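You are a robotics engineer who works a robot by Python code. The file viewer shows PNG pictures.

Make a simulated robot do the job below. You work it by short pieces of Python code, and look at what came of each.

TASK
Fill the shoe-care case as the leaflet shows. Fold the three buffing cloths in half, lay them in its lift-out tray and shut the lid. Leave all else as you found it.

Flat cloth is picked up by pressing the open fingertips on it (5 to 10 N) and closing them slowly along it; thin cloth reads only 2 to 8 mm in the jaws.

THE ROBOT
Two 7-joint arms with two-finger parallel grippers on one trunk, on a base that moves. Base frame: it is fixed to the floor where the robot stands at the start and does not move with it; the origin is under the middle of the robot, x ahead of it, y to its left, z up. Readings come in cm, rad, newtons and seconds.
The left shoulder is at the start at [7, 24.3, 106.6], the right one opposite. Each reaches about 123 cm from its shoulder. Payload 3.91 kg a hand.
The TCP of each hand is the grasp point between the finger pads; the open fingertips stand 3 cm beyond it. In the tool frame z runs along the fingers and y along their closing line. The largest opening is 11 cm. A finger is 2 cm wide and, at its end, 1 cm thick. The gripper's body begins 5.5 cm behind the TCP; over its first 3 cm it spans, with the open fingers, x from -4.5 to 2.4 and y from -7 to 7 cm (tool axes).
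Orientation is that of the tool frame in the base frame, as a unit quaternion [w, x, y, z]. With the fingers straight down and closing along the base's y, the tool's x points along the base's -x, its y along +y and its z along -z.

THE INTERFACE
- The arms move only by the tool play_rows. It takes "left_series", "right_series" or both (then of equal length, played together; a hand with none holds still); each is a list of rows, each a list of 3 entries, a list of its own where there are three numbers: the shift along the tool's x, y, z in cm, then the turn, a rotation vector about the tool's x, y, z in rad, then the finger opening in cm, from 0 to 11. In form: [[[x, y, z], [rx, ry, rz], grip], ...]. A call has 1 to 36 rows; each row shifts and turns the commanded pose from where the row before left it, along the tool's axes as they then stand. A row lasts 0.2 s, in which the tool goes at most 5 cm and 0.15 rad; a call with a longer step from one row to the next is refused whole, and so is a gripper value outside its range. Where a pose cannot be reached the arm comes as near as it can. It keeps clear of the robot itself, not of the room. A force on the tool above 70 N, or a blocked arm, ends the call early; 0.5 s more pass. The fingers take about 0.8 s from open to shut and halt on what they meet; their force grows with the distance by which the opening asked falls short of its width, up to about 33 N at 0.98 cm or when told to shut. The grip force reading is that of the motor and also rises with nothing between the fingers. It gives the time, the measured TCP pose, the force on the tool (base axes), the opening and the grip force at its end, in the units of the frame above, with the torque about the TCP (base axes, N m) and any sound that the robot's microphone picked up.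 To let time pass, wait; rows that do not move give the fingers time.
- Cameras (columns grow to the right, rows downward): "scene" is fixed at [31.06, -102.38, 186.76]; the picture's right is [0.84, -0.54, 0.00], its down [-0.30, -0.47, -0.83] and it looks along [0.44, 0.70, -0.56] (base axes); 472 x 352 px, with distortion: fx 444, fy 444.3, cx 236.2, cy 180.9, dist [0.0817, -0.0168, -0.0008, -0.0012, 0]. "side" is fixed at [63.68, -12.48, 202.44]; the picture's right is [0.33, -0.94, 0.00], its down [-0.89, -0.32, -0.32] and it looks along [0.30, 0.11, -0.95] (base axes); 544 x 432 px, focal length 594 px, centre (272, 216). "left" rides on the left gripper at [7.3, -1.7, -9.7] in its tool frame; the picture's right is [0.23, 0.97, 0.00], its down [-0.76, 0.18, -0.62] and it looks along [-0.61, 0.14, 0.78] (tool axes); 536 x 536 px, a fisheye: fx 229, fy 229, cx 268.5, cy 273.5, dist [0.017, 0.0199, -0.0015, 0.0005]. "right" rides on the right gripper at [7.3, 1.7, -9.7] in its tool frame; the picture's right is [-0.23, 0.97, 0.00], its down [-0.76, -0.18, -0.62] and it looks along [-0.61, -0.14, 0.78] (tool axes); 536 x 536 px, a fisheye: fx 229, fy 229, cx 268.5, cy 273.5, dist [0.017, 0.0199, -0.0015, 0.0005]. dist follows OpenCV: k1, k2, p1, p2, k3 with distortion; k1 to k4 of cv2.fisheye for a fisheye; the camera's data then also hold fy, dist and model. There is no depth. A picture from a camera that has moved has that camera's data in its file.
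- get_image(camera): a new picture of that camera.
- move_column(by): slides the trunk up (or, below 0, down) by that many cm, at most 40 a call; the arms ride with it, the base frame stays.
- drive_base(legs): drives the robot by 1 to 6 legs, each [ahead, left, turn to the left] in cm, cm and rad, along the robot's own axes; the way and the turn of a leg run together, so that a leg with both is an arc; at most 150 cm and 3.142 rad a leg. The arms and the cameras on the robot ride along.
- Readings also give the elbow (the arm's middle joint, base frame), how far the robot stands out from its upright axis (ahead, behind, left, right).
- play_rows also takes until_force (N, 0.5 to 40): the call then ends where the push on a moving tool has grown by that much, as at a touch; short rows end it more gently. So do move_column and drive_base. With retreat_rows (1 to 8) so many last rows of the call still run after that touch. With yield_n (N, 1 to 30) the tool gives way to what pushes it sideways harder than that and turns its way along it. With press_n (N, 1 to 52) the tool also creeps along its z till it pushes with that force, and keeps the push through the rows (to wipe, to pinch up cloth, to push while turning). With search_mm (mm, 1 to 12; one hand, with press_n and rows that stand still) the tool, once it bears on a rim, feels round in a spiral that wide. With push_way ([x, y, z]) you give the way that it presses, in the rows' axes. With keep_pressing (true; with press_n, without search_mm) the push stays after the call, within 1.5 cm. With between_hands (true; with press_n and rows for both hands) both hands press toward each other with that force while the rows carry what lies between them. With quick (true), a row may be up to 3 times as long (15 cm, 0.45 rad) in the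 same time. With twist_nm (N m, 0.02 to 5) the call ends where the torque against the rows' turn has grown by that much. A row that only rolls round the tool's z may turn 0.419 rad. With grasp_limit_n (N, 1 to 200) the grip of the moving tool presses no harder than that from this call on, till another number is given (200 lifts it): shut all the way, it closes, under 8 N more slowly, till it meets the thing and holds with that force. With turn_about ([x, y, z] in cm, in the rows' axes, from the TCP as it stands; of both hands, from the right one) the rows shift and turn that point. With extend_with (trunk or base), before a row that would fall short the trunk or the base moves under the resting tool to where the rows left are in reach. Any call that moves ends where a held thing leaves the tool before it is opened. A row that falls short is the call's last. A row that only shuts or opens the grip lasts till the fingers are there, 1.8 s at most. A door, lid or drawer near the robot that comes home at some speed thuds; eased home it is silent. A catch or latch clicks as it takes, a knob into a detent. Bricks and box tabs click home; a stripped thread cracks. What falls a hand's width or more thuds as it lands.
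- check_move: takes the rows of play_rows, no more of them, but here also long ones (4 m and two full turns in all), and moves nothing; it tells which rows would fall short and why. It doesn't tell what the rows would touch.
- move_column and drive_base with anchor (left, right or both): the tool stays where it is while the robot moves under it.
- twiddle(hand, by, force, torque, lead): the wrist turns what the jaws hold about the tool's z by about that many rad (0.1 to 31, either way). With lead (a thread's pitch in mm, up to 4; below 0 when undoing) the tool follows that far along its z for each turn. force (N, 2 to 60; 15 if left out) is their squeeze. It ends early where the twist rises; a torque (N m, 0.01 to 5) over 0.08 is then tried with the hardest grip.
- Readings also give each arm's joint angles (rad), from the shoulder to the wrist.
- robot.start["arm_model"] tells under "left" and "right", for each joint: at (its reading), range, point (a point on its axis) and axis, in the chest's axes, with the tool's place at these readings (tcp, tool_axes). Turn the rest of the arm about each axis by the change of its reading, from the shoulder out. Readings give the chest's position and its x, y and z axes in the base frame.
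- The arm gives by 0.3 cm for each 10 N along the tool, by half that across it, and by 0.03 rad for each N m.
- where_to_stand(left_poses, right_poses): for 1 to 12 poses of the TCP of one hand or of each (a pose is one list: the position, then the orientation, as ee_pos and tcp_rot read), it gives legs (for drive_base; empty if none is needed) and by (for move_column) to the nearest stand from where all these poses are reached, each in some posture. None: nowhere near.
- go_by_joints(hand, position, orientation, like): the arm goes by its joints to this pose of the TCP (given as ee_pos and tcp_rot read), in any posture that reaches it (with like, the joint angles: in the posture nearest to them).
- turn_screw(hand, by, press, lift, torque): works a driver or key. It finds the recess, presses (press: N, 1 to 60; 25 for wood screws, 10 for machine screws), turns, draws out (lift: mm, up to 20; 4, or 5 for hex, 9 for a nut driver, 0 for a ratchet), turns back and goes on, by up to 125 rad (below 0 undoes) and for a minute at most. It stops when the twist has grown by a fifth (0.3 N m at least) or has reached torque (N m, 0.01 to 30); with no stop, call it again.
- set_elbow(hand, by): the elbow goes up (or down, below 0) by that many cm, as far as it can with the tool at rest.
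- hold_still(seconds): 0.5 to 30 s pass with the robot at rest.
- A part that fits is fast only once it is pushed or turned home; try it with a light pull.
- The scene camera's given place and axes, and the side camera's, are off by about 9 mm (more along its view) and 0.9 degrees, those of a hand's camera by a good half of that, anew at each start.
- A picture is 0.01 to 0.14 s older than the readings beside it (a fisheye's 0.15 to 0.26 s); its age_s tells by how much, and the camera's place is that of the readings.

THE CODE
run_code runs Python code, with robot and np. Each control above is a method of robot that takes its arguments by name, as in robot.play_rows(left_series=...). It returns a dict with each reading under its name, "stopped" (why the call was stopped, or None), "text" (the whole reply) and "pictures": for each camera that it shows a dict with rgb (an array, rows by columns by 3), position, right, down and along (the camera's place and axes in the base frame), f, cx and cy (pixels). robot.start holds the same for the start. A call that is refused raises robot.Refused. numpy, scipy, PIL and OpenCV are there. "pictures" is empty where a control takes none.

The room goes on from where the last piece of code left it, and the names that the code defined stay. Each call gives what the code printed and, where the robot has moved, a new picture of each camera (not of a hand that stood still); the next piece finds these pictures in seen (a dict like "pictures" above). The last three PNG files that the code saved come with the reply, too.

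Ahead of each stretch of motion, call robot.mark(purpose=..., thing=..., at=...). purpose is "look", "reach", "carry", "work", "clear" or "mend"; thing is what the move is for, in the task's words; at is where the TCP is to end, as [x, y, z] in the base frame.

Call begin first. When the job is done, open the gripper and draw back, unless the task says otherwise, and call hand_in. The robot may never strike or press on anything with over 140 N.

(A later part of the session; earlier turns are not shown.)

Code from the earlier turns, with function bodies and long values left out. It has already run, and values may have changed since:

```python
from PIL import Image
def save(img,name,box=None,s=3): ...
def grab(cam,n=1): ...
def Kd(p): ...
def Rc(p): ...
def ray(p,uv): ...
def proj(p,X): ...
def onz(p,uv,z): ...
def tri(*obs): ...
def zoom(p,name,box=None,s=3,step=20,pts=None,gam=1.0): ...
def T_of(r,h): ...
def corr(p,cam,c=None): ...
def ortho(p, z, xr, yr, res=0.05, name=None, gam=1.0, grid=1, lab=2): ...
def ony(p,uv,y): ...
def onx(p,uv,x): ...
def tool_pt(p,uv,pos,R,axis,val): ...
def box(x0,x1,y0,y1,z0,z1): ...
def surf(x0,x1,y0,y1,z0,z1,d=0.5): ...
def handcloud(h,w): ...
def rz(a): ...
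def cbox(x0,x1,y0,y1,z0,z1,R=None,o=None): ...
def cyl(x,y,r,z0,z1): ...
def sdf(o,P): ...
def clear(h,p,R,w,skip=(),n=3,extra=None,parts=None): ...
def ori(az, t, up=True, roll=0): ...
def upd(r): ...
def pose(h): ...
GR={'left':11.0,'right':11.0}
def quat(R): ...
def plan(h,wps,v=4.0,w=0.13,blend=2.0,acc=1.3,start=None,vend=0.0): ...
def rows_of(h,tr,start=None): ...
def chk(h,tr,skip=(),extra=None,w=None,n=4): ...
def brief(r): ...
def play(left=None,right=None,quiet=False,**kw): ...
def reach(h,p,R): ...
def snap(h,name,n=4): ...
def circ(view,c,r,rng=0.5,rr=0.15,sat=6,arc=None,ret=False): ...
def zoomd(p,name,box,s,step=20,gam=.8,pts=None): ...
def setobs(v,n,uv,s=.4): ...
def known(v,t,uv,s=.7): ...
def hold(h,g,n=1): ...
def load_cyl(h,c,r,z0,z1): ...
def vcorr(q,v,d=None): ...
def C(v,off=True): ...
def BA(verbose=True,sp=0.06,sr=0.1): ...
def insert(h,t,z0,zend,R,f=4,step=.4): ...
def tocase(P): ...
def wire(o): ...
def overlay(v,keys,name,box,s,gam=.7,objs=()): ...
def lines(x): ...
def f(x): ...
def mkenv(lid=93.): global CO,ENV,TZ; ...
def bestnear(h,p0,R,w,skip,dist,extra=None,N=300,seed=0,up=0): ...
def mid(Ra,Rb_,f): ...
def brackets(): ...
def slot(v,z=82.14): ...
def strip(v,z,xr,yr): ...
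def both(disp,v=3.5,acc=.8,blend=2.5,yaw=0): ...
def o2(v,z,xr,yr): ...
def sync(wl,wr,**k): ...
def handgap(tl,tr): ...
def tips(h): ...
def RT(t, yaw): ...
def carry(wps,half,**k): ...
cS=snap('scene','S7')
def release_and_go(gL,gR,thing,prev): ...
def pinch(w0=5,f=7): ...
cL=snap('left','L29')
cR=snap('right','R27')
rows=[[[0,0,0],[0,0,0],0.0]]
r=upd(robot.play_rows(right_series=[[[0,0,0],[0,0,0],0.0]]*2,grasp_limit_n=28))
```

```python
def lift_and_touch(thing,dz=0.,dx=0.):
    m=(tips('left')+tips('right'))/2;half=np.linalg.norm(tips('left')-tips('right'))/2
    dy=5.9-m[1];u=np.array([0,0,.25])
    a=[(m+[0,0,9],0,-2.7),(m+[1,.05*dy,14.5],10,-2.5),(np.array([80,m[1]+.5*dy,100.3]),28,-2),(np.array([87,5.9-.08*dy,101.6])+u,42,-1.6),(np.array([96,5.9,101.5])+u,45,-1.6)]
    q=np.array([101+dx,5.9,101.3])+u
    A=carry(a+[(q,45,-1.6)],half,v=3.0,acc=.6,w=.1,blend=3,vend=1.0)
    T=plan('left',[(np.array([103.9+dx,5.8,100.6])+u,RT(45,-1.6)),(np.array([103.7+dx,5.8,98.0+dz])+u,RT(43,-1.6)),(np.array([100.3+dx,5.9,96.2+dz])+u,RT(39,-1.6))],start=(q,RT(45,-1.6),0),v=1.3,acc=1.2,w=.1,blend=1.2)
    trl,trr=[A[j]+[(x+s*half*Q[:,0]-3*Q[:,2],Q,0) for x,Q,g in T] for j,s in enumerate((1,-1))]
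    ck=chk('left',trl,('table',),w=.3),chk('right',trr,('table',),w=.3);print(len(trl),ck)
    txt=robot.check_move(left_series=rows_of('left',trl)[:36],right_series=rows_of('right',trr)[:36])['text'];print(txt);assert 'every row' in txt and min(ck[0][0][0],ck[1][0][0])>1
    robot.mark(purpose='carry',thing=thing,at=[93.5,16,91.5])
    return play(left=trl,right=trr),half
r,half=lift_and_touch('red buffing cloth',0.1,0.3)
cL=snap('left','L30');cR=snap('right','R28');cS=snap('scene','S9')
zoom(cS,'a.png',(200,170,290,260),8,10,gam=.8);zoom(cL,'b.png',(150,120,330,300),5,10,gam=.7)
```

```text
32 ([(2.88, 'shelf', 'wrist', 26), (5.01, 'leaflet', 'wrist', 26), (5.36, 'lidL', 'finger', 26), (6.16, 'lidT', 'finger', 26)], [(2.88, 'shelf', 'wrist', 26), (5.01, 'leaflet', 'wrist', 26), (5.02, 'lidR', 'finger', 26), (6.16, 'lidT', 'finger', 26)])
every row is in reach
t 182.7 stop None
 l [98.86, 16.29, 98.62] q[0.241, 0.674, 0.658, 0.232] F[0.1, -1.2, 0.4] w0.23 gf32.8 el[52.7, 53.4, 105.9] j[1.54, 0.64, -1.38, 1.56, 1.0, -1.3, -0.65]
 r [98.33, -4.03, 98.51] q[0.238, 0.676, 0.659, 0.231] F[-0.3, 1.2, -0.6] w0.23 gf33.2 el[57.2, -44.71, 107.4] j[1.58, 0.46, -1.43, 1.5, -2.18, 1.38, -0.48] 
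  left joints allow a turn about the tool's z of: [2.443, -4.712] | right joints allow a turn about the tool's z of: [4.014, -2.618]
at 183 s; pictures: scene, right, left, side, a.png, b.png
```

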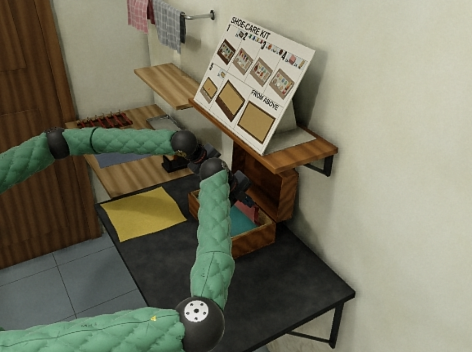

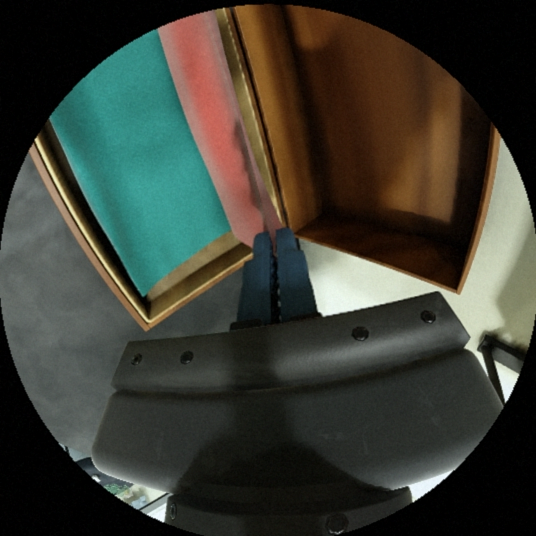

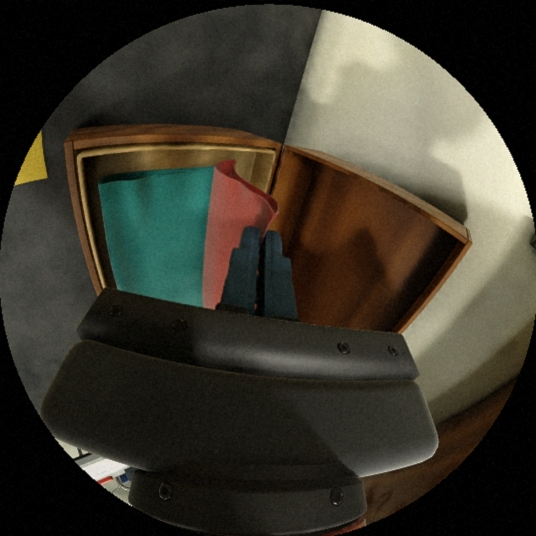

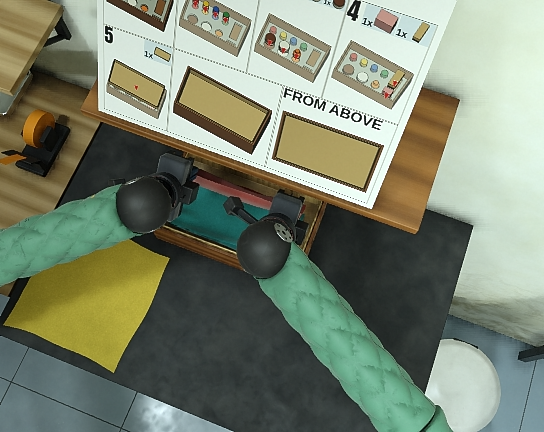

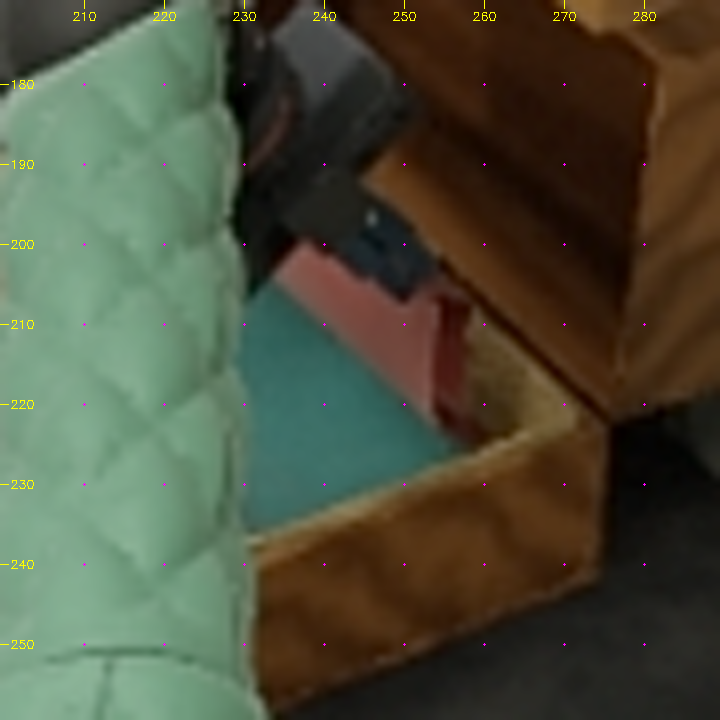

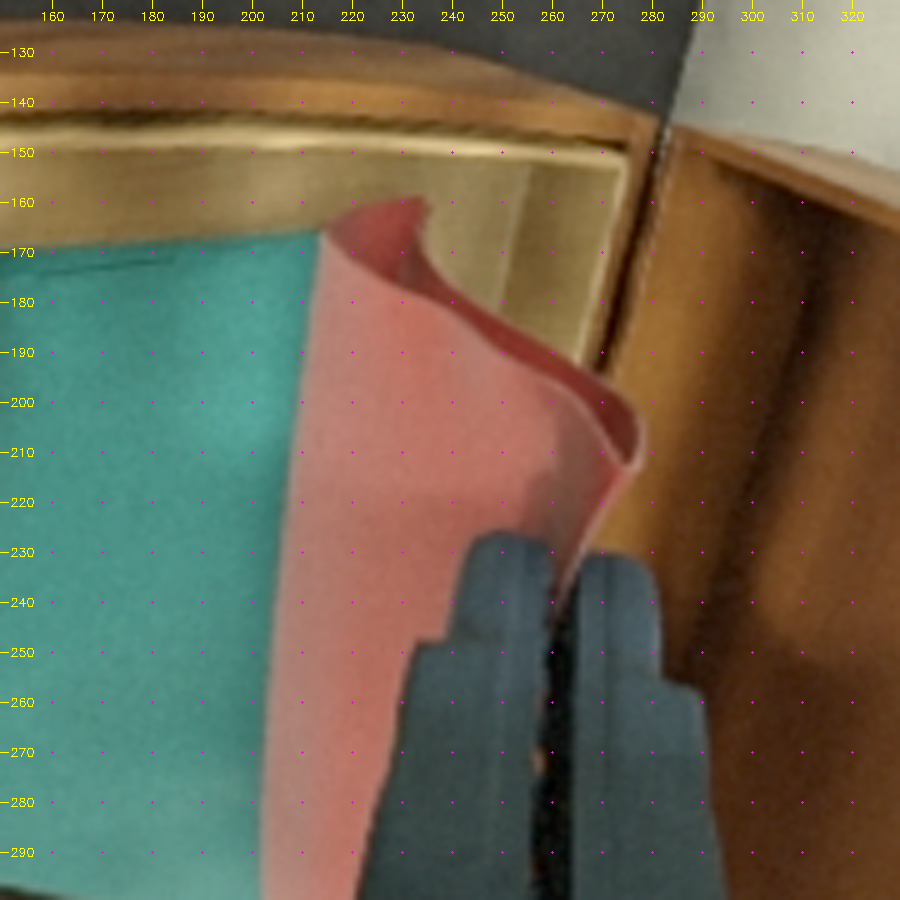

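```python
print(onz(cL,[(233,159)],86.6),tips('left'),tips('right'))
def lay(xe,ze):
    trl,trr=carry([(np.array([98.2,5.9,94.9]),37,-1.6),(np.array([95.9,5.95,92.7]),33,-1.6),(np.array([xe+.3,6.0,ze+1.7]),29,-1.6),(np.array([xe,6.0,ze]),27,-1.6)],half,v=1.6,acc=.4,w=.08,blend=1.5)
    print(len(trl),chk('left',trl,w=.3,n=2),chk('right',trr,w=.3,n=2),clear('left',trl[-1][0],trl[-1][1],1.8))
    return play(left=trl,right=trr)
r=lay(94.2,88.8)
cL=snap('left','L31');cD=snap('side','D9')
zoom(cL,'b.png',(160,120,420,340),4,20,gam=.7);zoom(cD,'a.png',(150,150,330,290),6,10,gam=.7)
```

```text
[[103.92  19.16  86.6 ]] [100.75  16.23  96.29] [100.21  -4.08  96.17]
10 [(1.92, 'tray', 'finger', 9), (1.93, 'tF', 'finger', 9)] [(1.92, 'tF', 'finger', 9), (1.92, 'tray', 'finger', 9)] [(1.25, 'tF', 'finger'), (1.58, 'tray', 'finger'), (1.77, 'cF', 'finger')]
t 185.9 stop None
 l [93.16, 16.04, 91.5] q[0.167, 0.698, 0.677, 0.166] F[-0.1, 0.2, 0.3] w0.23 gf33.2 el[51.8, 54.6, 103.61] j[1.49, 0.66, -1.4, 1.63, 1.12, -1.4, -0.63]
 r [92.6, -4.12, 91.48] q[0.17, 0.695, 0.678, 0.167] F[-0.3, 0.1, -0.3] w0.23 gf33.2 el[56.4, -46.4, 104.1] j[1.51, 0.49, -1.44, 1.59, -2.06, 1.46, -0.45] 
  left joints allow a turn about the tool's z of: [2.443, -4.712] | right joints allow a turn about the tool's z of: [4.014, -2.618]
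at 186 s; pictures: scene, right, left, side, b.png, a.png
```

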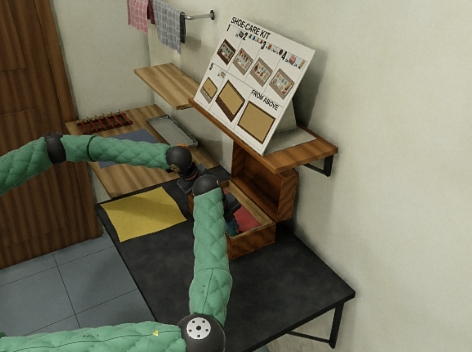

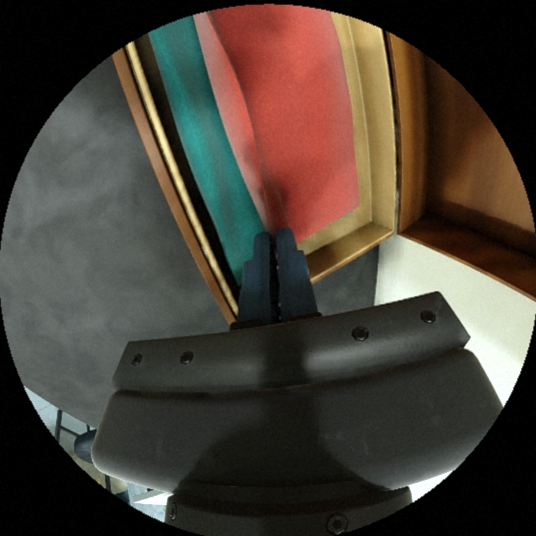

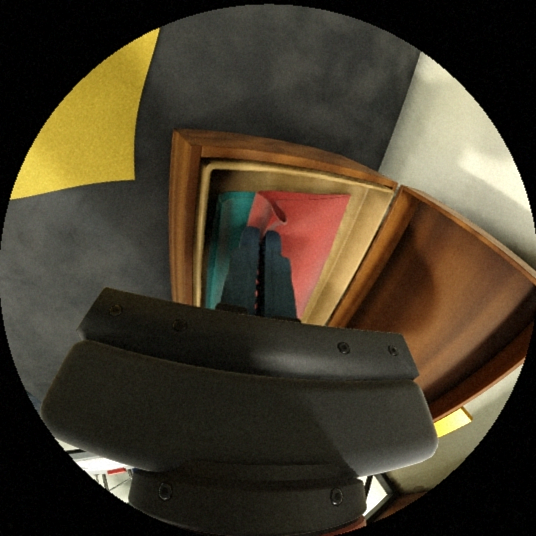

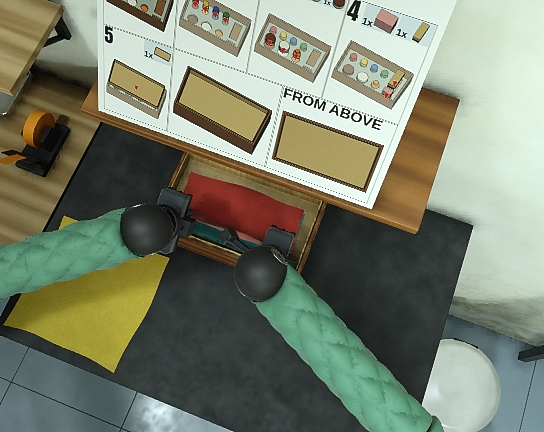

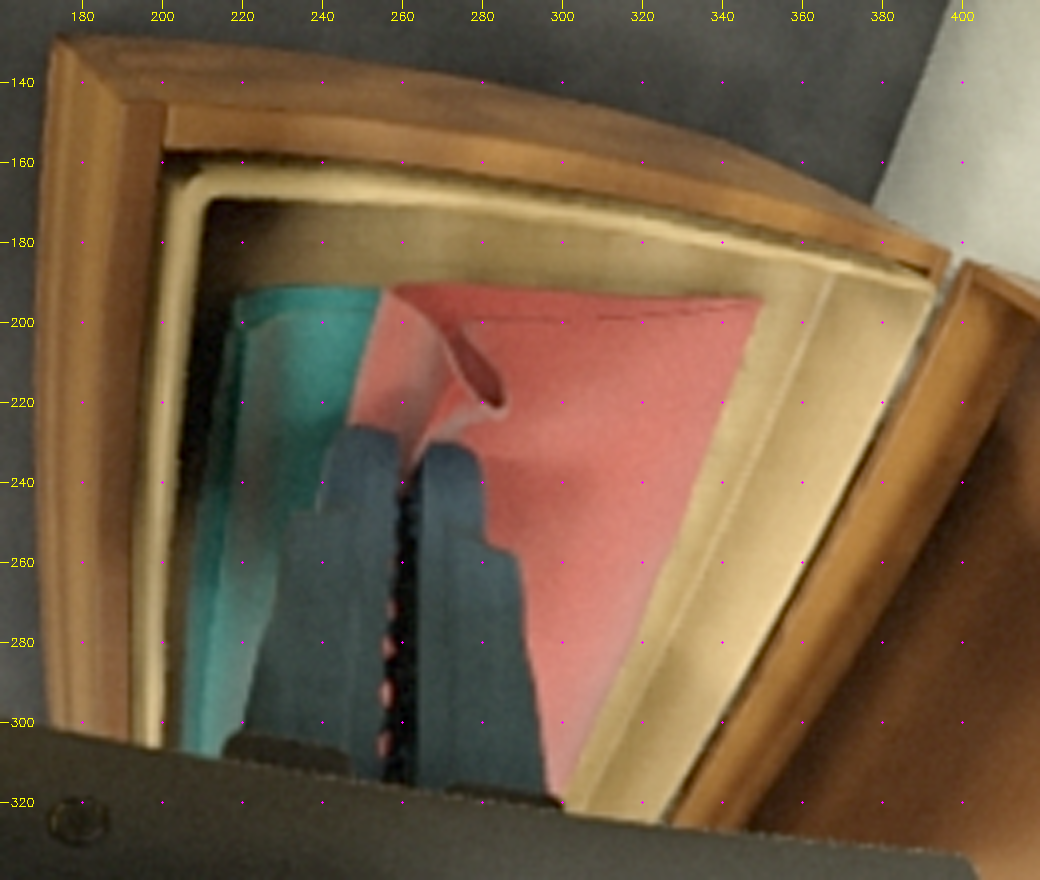

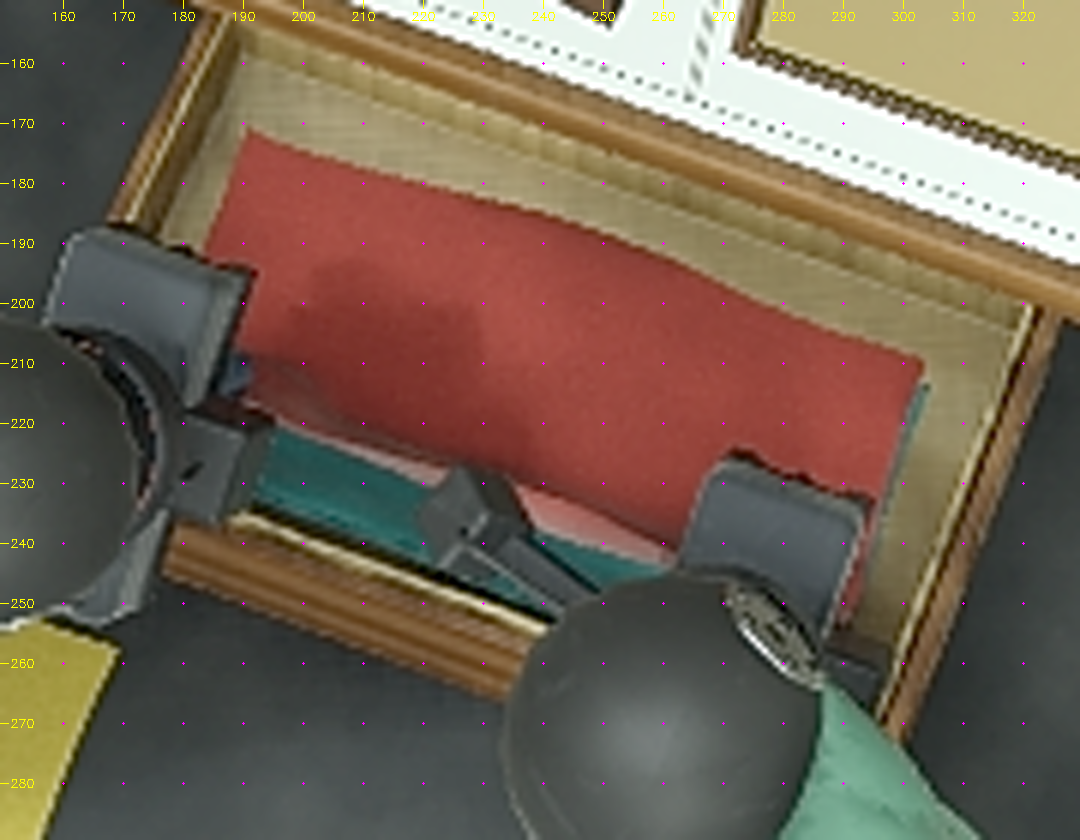

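```python
trl,trr=carry([(np.array([93.45,6.0,88.7]),27,-1.6)],half,v=.6,acc=.4)
print(clear('left',trl[-1][0],trl[-1][1],1.8))
play(left=trl,right=trr,quiet=True)
print(onz(C('L16'),[(215,90),(76,89)],80.2),onz(C('L23'),[(85,130),(435,207)],80.2))
r=release_and_go(np.array([74.85,40.6,83.8]),np.array([73.9,20.3,83.8]),'yellow buffing cloth','red buffing cloth')
cD=snap('side','D10');ortho(cD,86.9,(87,109),(-11,24),0.028,'a.png',.8)
zoom(snap('scene','S10'),'b.png',(180,170,290,270),9,10,gam=.8)
```

```text
[(0.83, 'tF', 'finger'), (1.29, 'cF', 'finger'), (1.46, 'tray', 'finger')]
[[87.54 42.59 80.2 ]
 [74.33 43.16 80.2 ]] [[61.33 19.16 80.2 ]
 [86.44 17.89 80.2 ]]
14 ([(0.72, 'tF', 'finger', 0), (1.28, 'cF', 'finger', 0), (3.72, 'tL', 'finger', 0), (4.3, 'cL', 'finger', 0)], [(0.75, 'tF', 'finger', 0), (1.32, 'cF', 'finger', 0), (3.03, 'tR', 'finger', 0), (3.61, 'cR', 'finger', 0)]) 5.52
every row is in reach
t 191.0 stop None
 l [74.88, 40.65, 83.82] q[0.001, 0.722, 0.691, -0.001] F[-0.3, 0.2, -0.3] w4.92 gf0.0 el[34.3, 70.9, 102.5] j[1.4, 1.1, -1.41, 1.84, 1.49, -1.6, -0.88]
 r [73.87, 20.28, 83.77] q[-0.001, 0.723, 0.691, 0.002] F[-0.1, -0.2, -0.5] w4.85 gf0.0 el[60.5, -28.5, 98.6] j[1.41, 0.15, -1.43, 1.56, -1.74, 1.68, -0.13] 
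  left joints allow a turn about the tool's z of: [2.094, -3.84] | right joints allow a turn about the tool's z of: [3.142, -2.793]
at 191 s; pictures: scene, right, left, side, a.png, b.png
```

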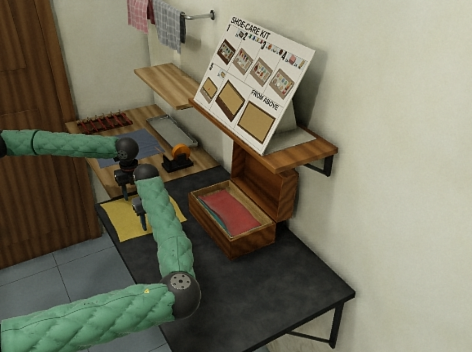

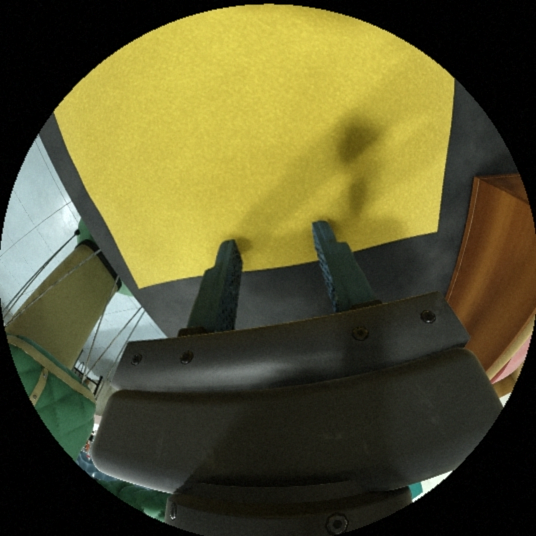

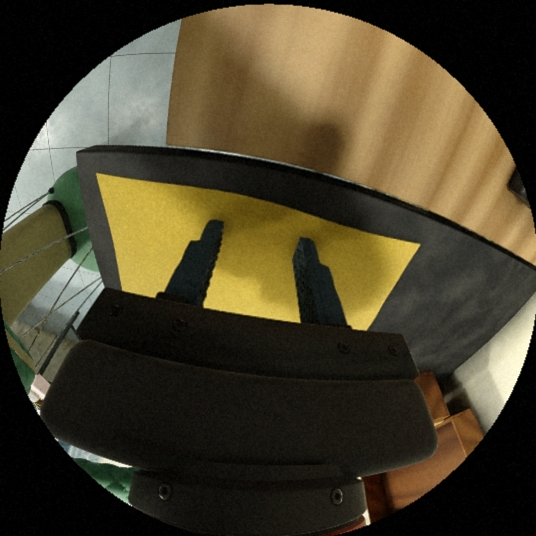

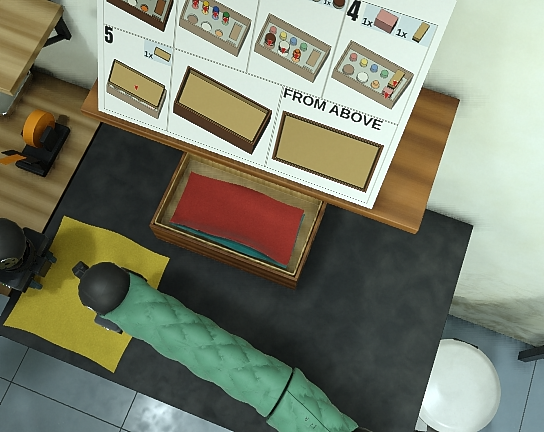

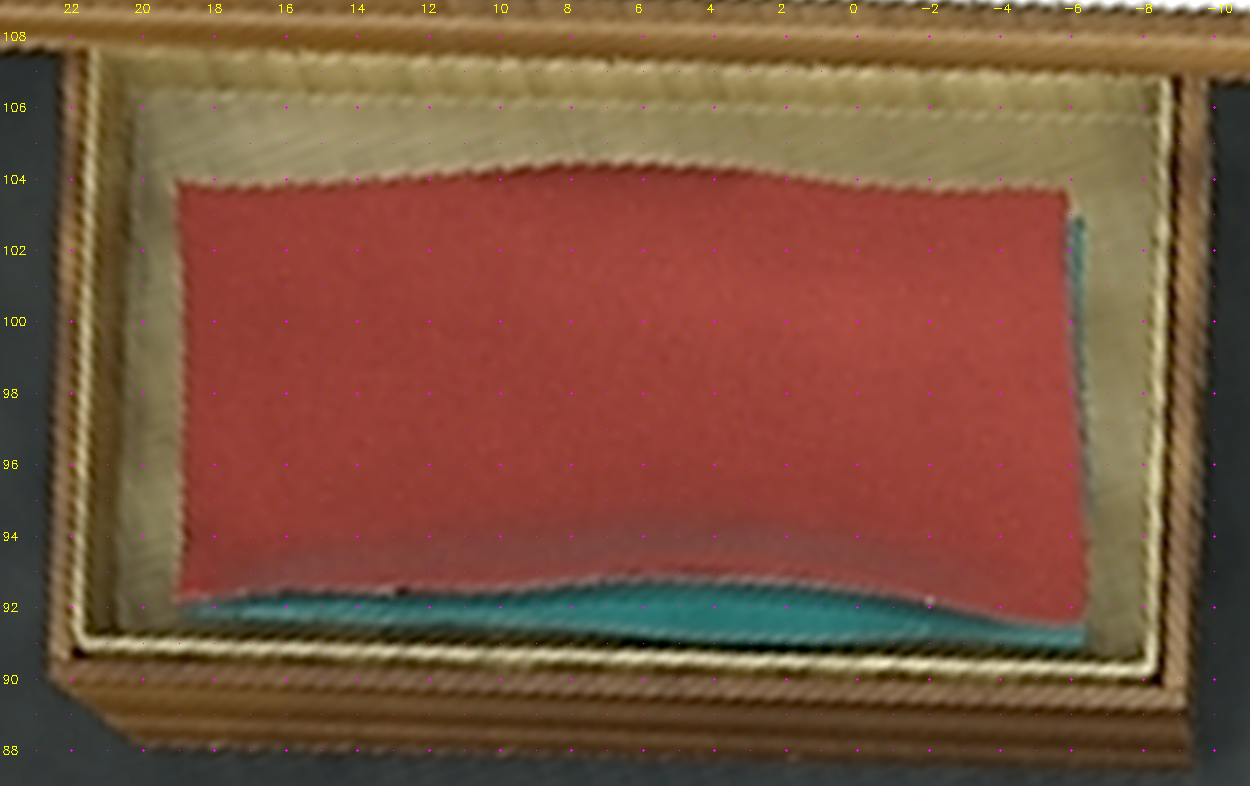

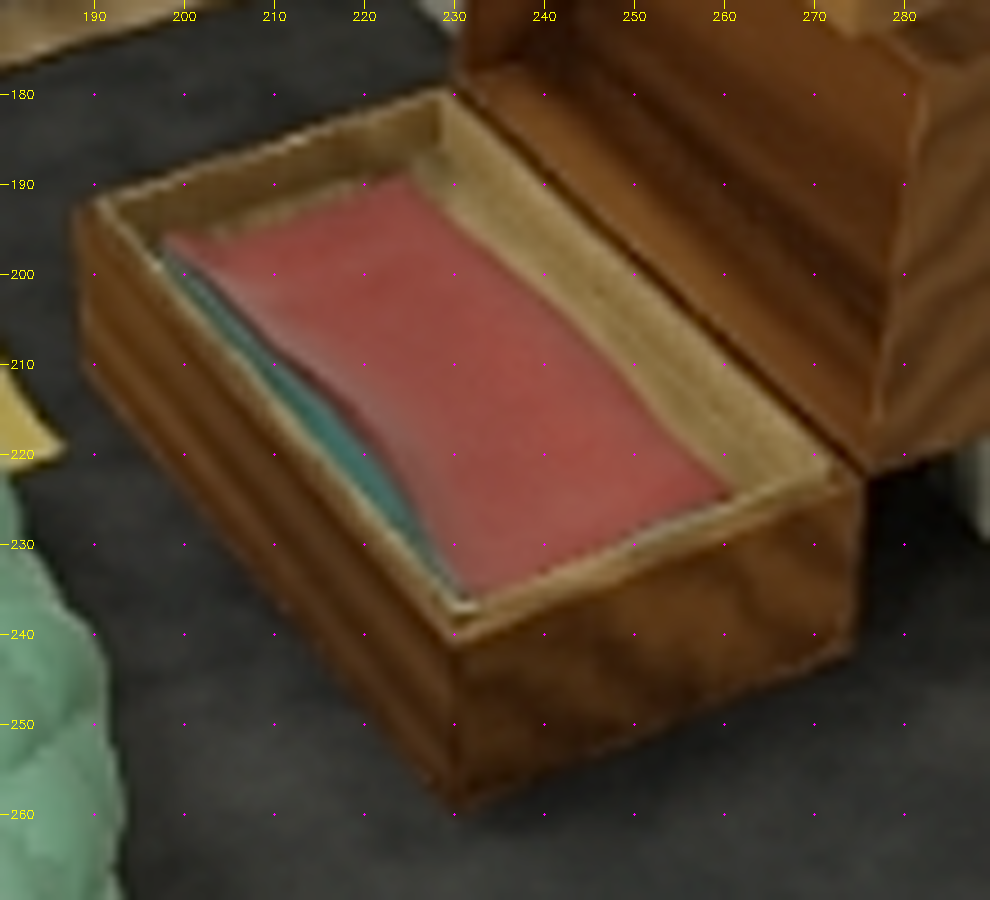

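```python
def pinch(w0=5,f=7):
    gs=[w0]*5+list(np.linspace(w0,1.3,9)[1:])+[0,0]
    rows=[[[0,0,0],[0,0,0],float(g)] for g in gs]
    r=upd(robot.play_rows(left_series=rows,right_series=rows,press_n=f,grasp_limit_n=200));GR['left']=GR['right']=0;brief(r);return r
robot.mark(purpose='work',thing='yellow buffing cloth',at=[74.85,40.6,83.2])
r=pinch()
```

```text
t 195.7 stop None
 l [74.87, 40.61, 83.16] q[-0.002, 0.723, 0.691, 0.003] F[0.7, -1.2, 5.4] w0.23 gf32.9 el[34.4, 70.8, 102.2] j[1.39, 1.1, -1.41, 1.84, 1.48, -1.59, -0.88]
 r [73.87, 20.34, 83.18] q[0.002, 0.723, 0.691, -0.001] F[-2.1, -0.8, 8.3] w0.23 gf33.4 el[60.4, -28.2, 98.4] j[1.41, 0.14, -1.44, 1.55, -1.74, 1.67, -0.14] 
  left_mean force: [-0.33, 0.05, 6.03] | right_mean force: [-0.44, 0.26, 6.19] | left joints allow a turn about the tool's z of: [2.094, -3.84] | right joints allow a turn about the tool's z of: [3.142, -2.793]
at 196 s; pictures: scene, right, left, side
```

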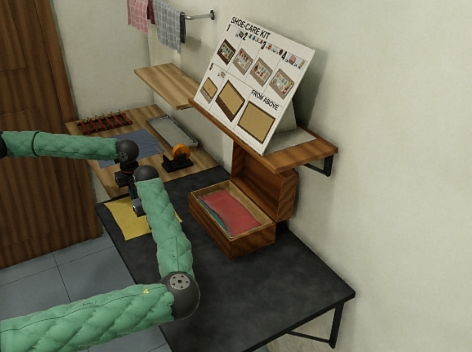

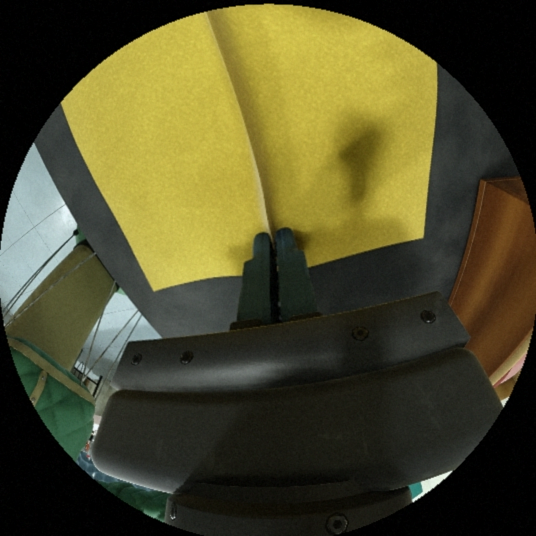

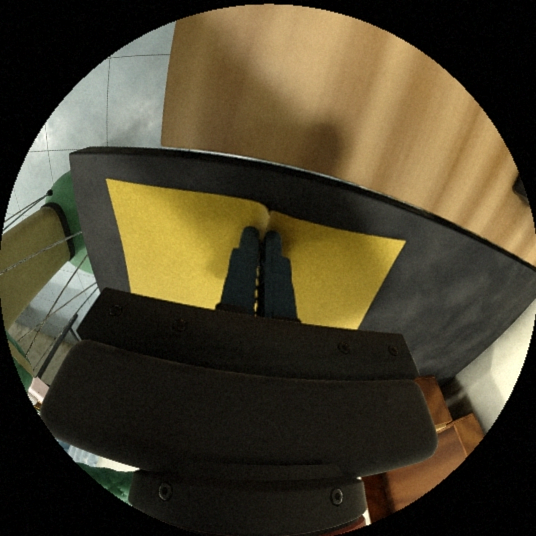

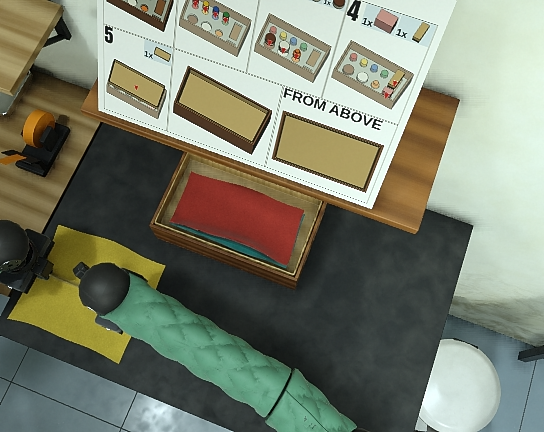

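```python
r,half=lift_and_touch('yellow buffing cloth',0.2,0.5)
cL=snap('left','L32');cS=snap('scene','S11')
zoom(cS,'a.png',(200,170,290,260),8,10,gam=.8);zoom(cL,'b.png',(150,120,330,300),5,10,gam=.7)
```

```text
30 ([(2.72, 'shelf', 'wrist', 24), (4.85, 'leaflet', 'wrist', 24), (5.2, 'lidL', 'finger', 24), (5.97, 'lidT', 'finger', 24)], [(2.72, 'shelf', 'wrist', 24), (4.85, 'lidR', 'finger', 24), (4.86, 'leaflet', 'wrist', 24), (5.98, 'lidT', 'finger', 24)])
every row is in reach
t 202.1 stop None
 l [99.18, 16.16, 98.7] q[0.241, 0.676, 0.658, 0.23] F[0.0, -2.6, 0.3] w0.23 gf33.0 el[52.9, 53.0, 105.2] j[1.52, 0.63, -1.35, 1.55, 1.0, -1.31, -0.67]
 r [98.66, -4.37, 98.53] q[0.236, 0.676, 0.657, 0.236] F[-0.4, 2.3, -0.5] w0.23 gf33.0 el[57.0, -45.1, 108.1] j[1.59, 0.46, -1.46, 1.5, -2.17, 1.35, -0.47] 
  left joints allow a turn about the tool's z of: [2.443, -4.712] | right joints allow a turn about the tool's z of: [4.014, -2.618]
at 202 s; pictures: scene, right, left, side, a.png, b.png
```

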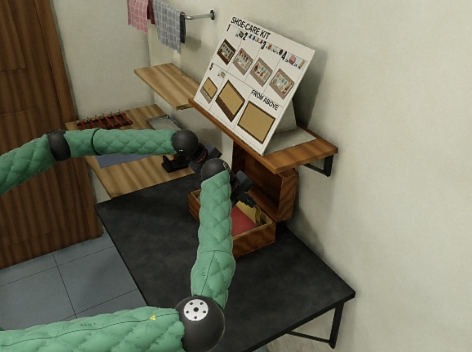

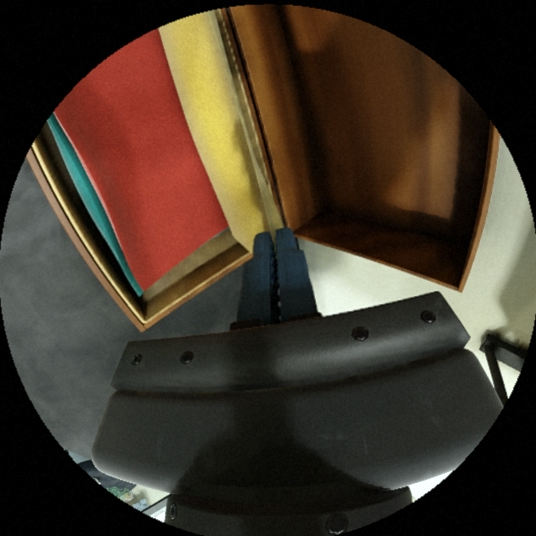

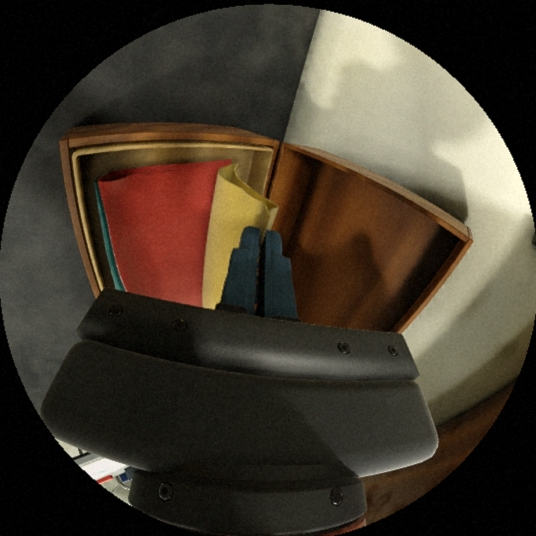

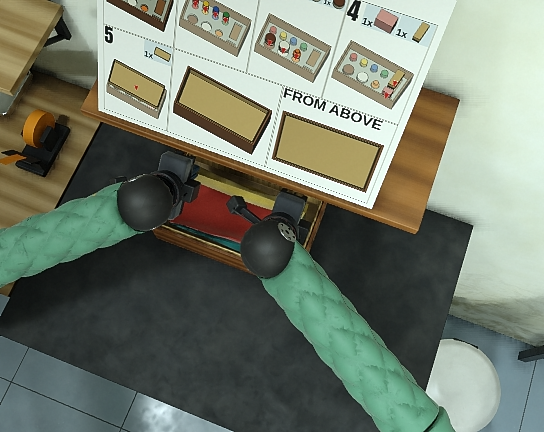

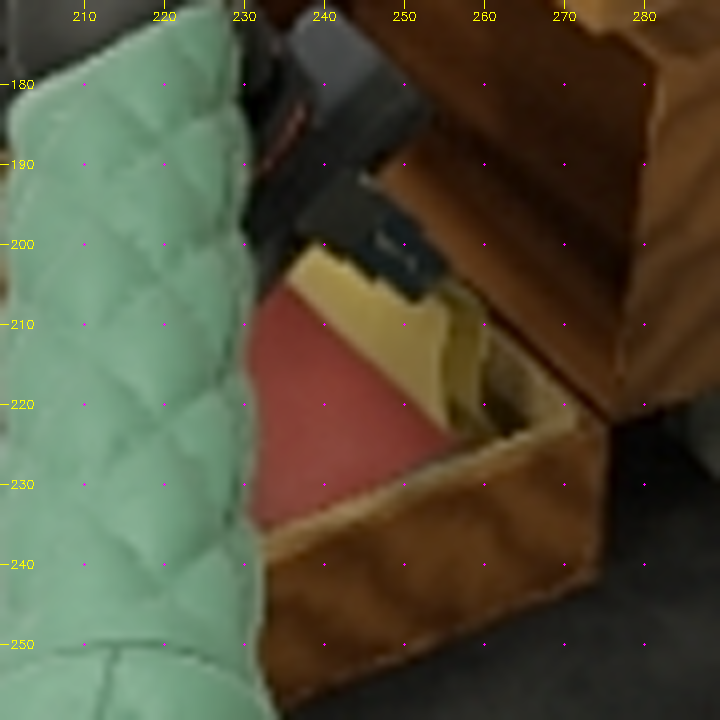

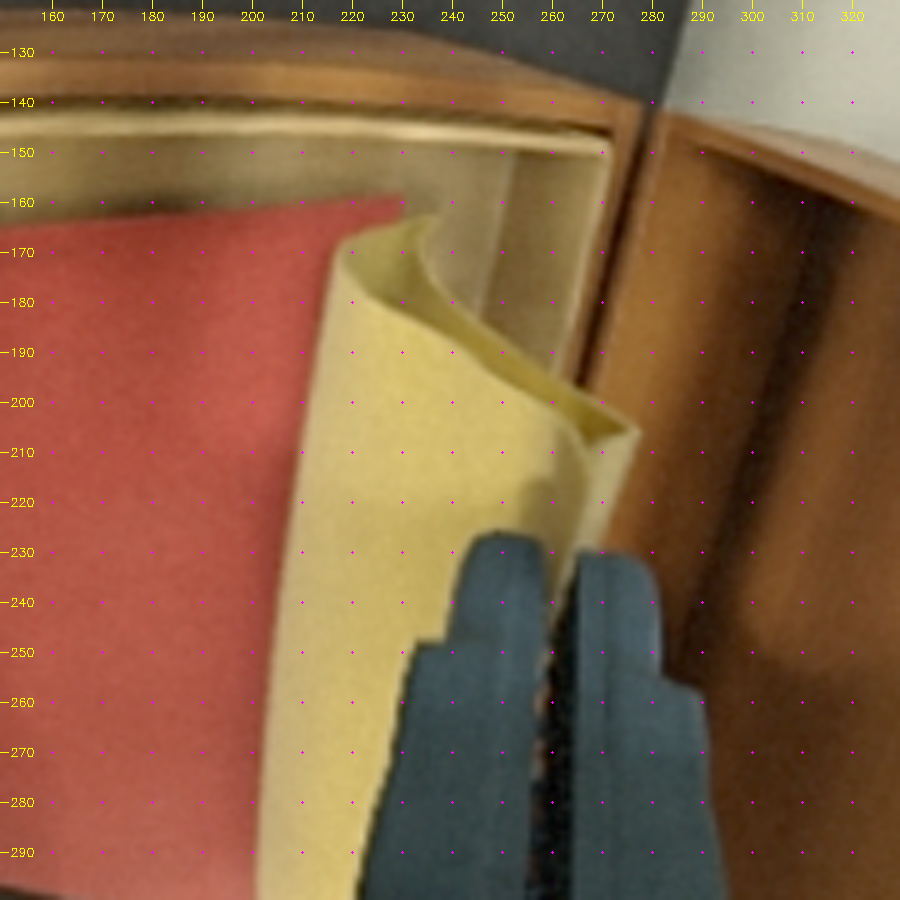

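```python
print(onz(cL,[(237,163)],86.7),half)
trl,trr=carry([(np.array([98.5,5.95,95.1]),37,-1.6),(np.array([96.1,6.0,93.0]),33,-1.6),(np.array([94.4,6.05,90.9]),30,-1.6),(np.array([93.9,6.05,89.4]),29,-1.6)],half,v=1.6,acc=.4,w=.08,blend=1.5)
print(len(trl),chk('left',trl,w=.3,n=2),clear('left',trl[-1][0],trl[-1][1],1.8))
r=play(left=trl+trl[-1:],right=trr+trr[-1:])
cL=snap('left','L33');cD=snap('side','D11')
zoom(cL,'b.png',(160,120,420,340),4,20,gam=.7)
print('tab',tri((C('L25'),(426,314)),(C('L27'),(446,450))))
zoom(C('L27'),'a.png',(400,380,510,480),7,10,gam=.8);zoom(C('L0'),'c.png',(70,430,170,500),8,10,gam=.8)
```

```text
[[104.71  18.61  86.7 ]] 10.164293486040615
10 [(2.14, 'tF', 'finger', 9), (2.49, 'tray', 'finger', 9)] [(1.53, 'tF', 'finger'), (2.01, 'cF', 'finger'), (2.13, 'tray', 'finger')]
t 204.8 stop None
 l [92.72, 16.26, 92.05] q[0.18, 0.695, 0.674, 0.177] F[-0.2, -0.4, 0.4] w0.23 gf33.1 el[51.3, 55.2, 102.9] j[1.47, 0.68, -1.37, 1.66, 1.08, -1.41, -0.62]
 r [92.21, -4.05, 92.03] q[0.182, 0.695, 0.674, 0.174] F[-0.5, 0.2, -0.6] w0.23 gf33.0 el[56.3, -46.7, 105.3] j[1.54, 0.5, -1.47, 1.61, -2.07, 1.44, -0.42] 
  left joints allow a turn about the tool's z of: [2.443, -4.712] | right joints allow a turn about the tool's z of: [4.014, -2.618]
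tab (array([108.77,   3.99, 109.02]), [[0.9, -0.2], [-1.4, 0.0]])
at 205 s; pictures: scene, right, left, side, b.png, a.png, c.png
```

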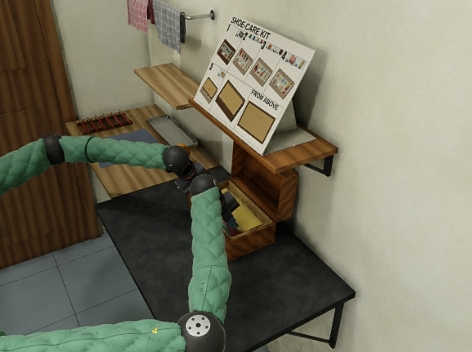

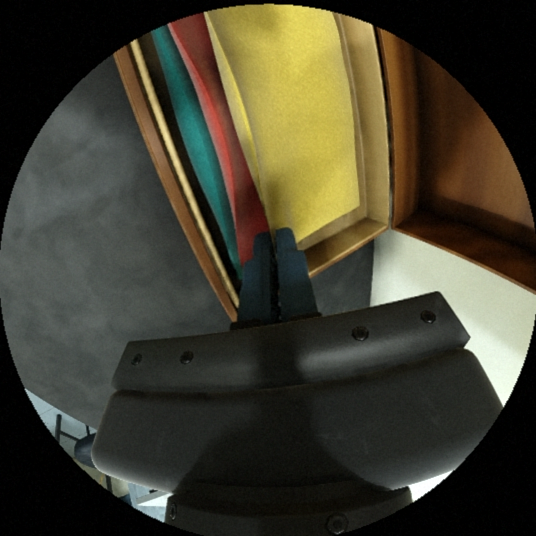

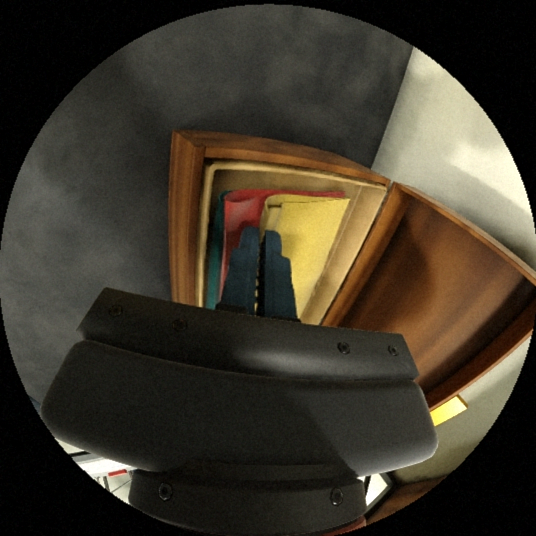

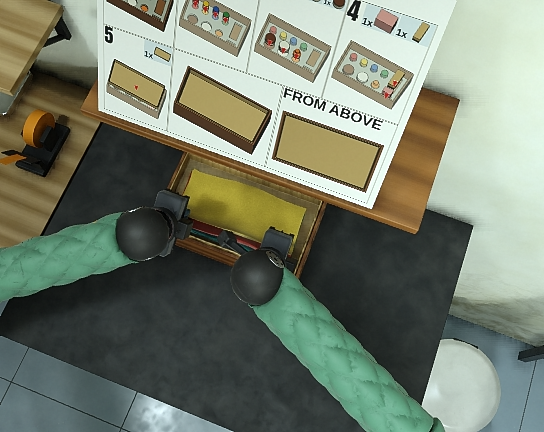

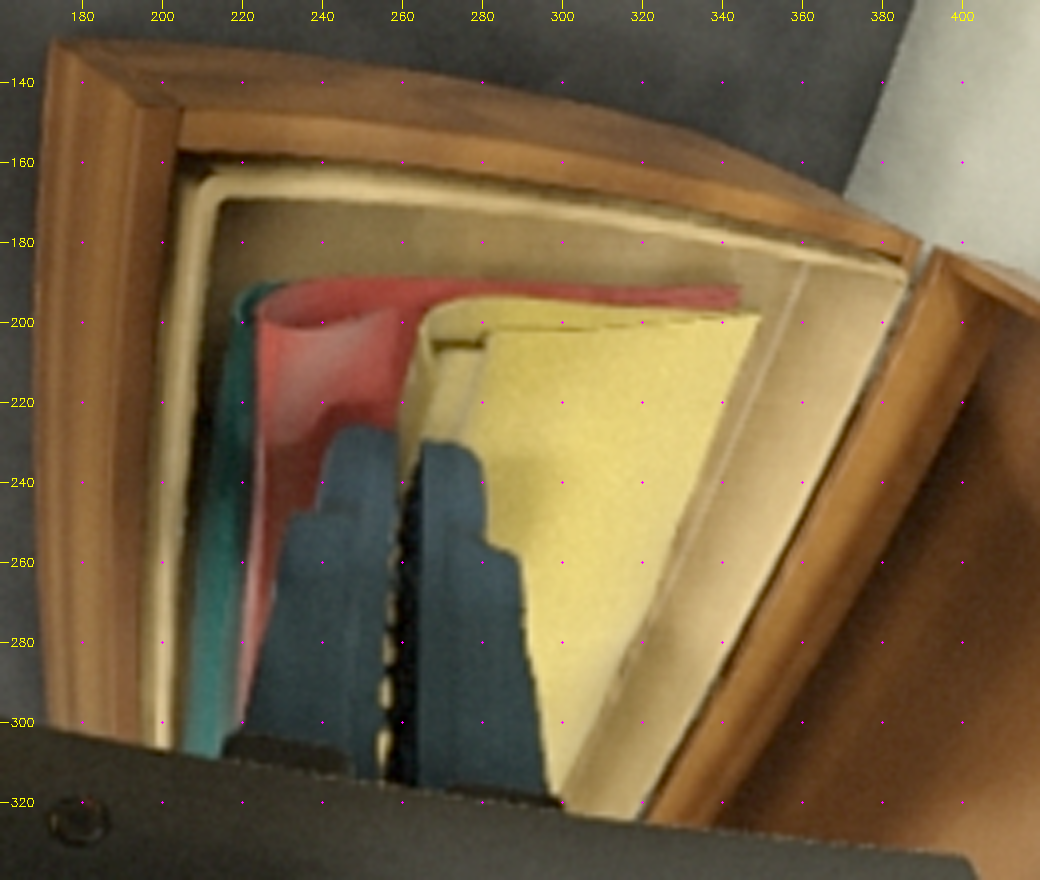

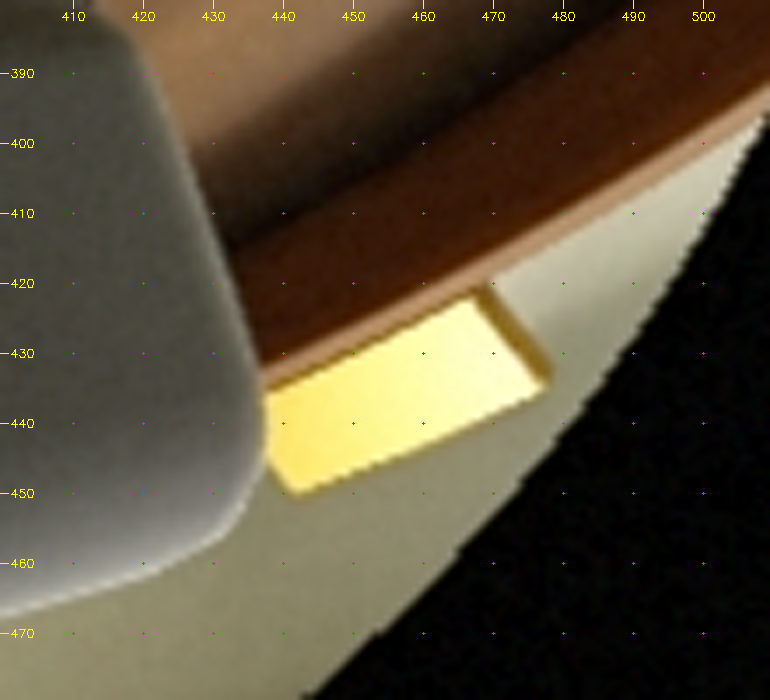

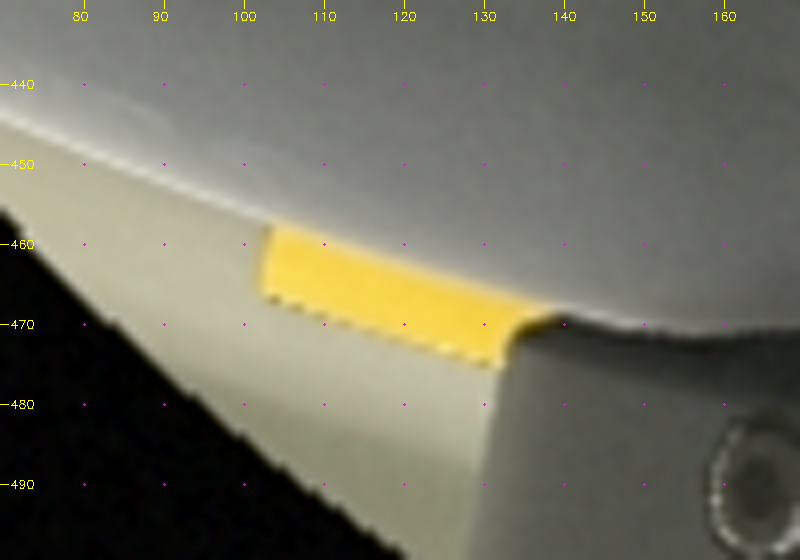

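```python
def crop(v,c,n=22,s=9):
    box=(int(c[0]-n),int(c[1]-n),int(c[0]+n),int(c[1]+n));box=(box[0],box[1],min(box[2],536),box[3])
    zoom(C(v),'t.png',box,s,10,None,.7);im=np.array(Image.open('t.png'));out=np.zeros((2*n*s,2*n*s,3),np.uint8);out[:im.shape[0],:im.shape[1]]=im;return out
Image.fromarray(np.vstack([np.hstack([crop('L25',(480,210)),crop('L26',(480,243)),crop('L25',(378,156))]),np.hstack([crop('R23',(490,190)),crop('R24',(464,290)),crop('R23',(378,170))]),np.hstack([crop('L25',(431,300)),crop('L33',(450,410)),crop('L27',(412,196))])])).save('a.png')
```

```text
at 205 s; pictures: t.png, a.png
```

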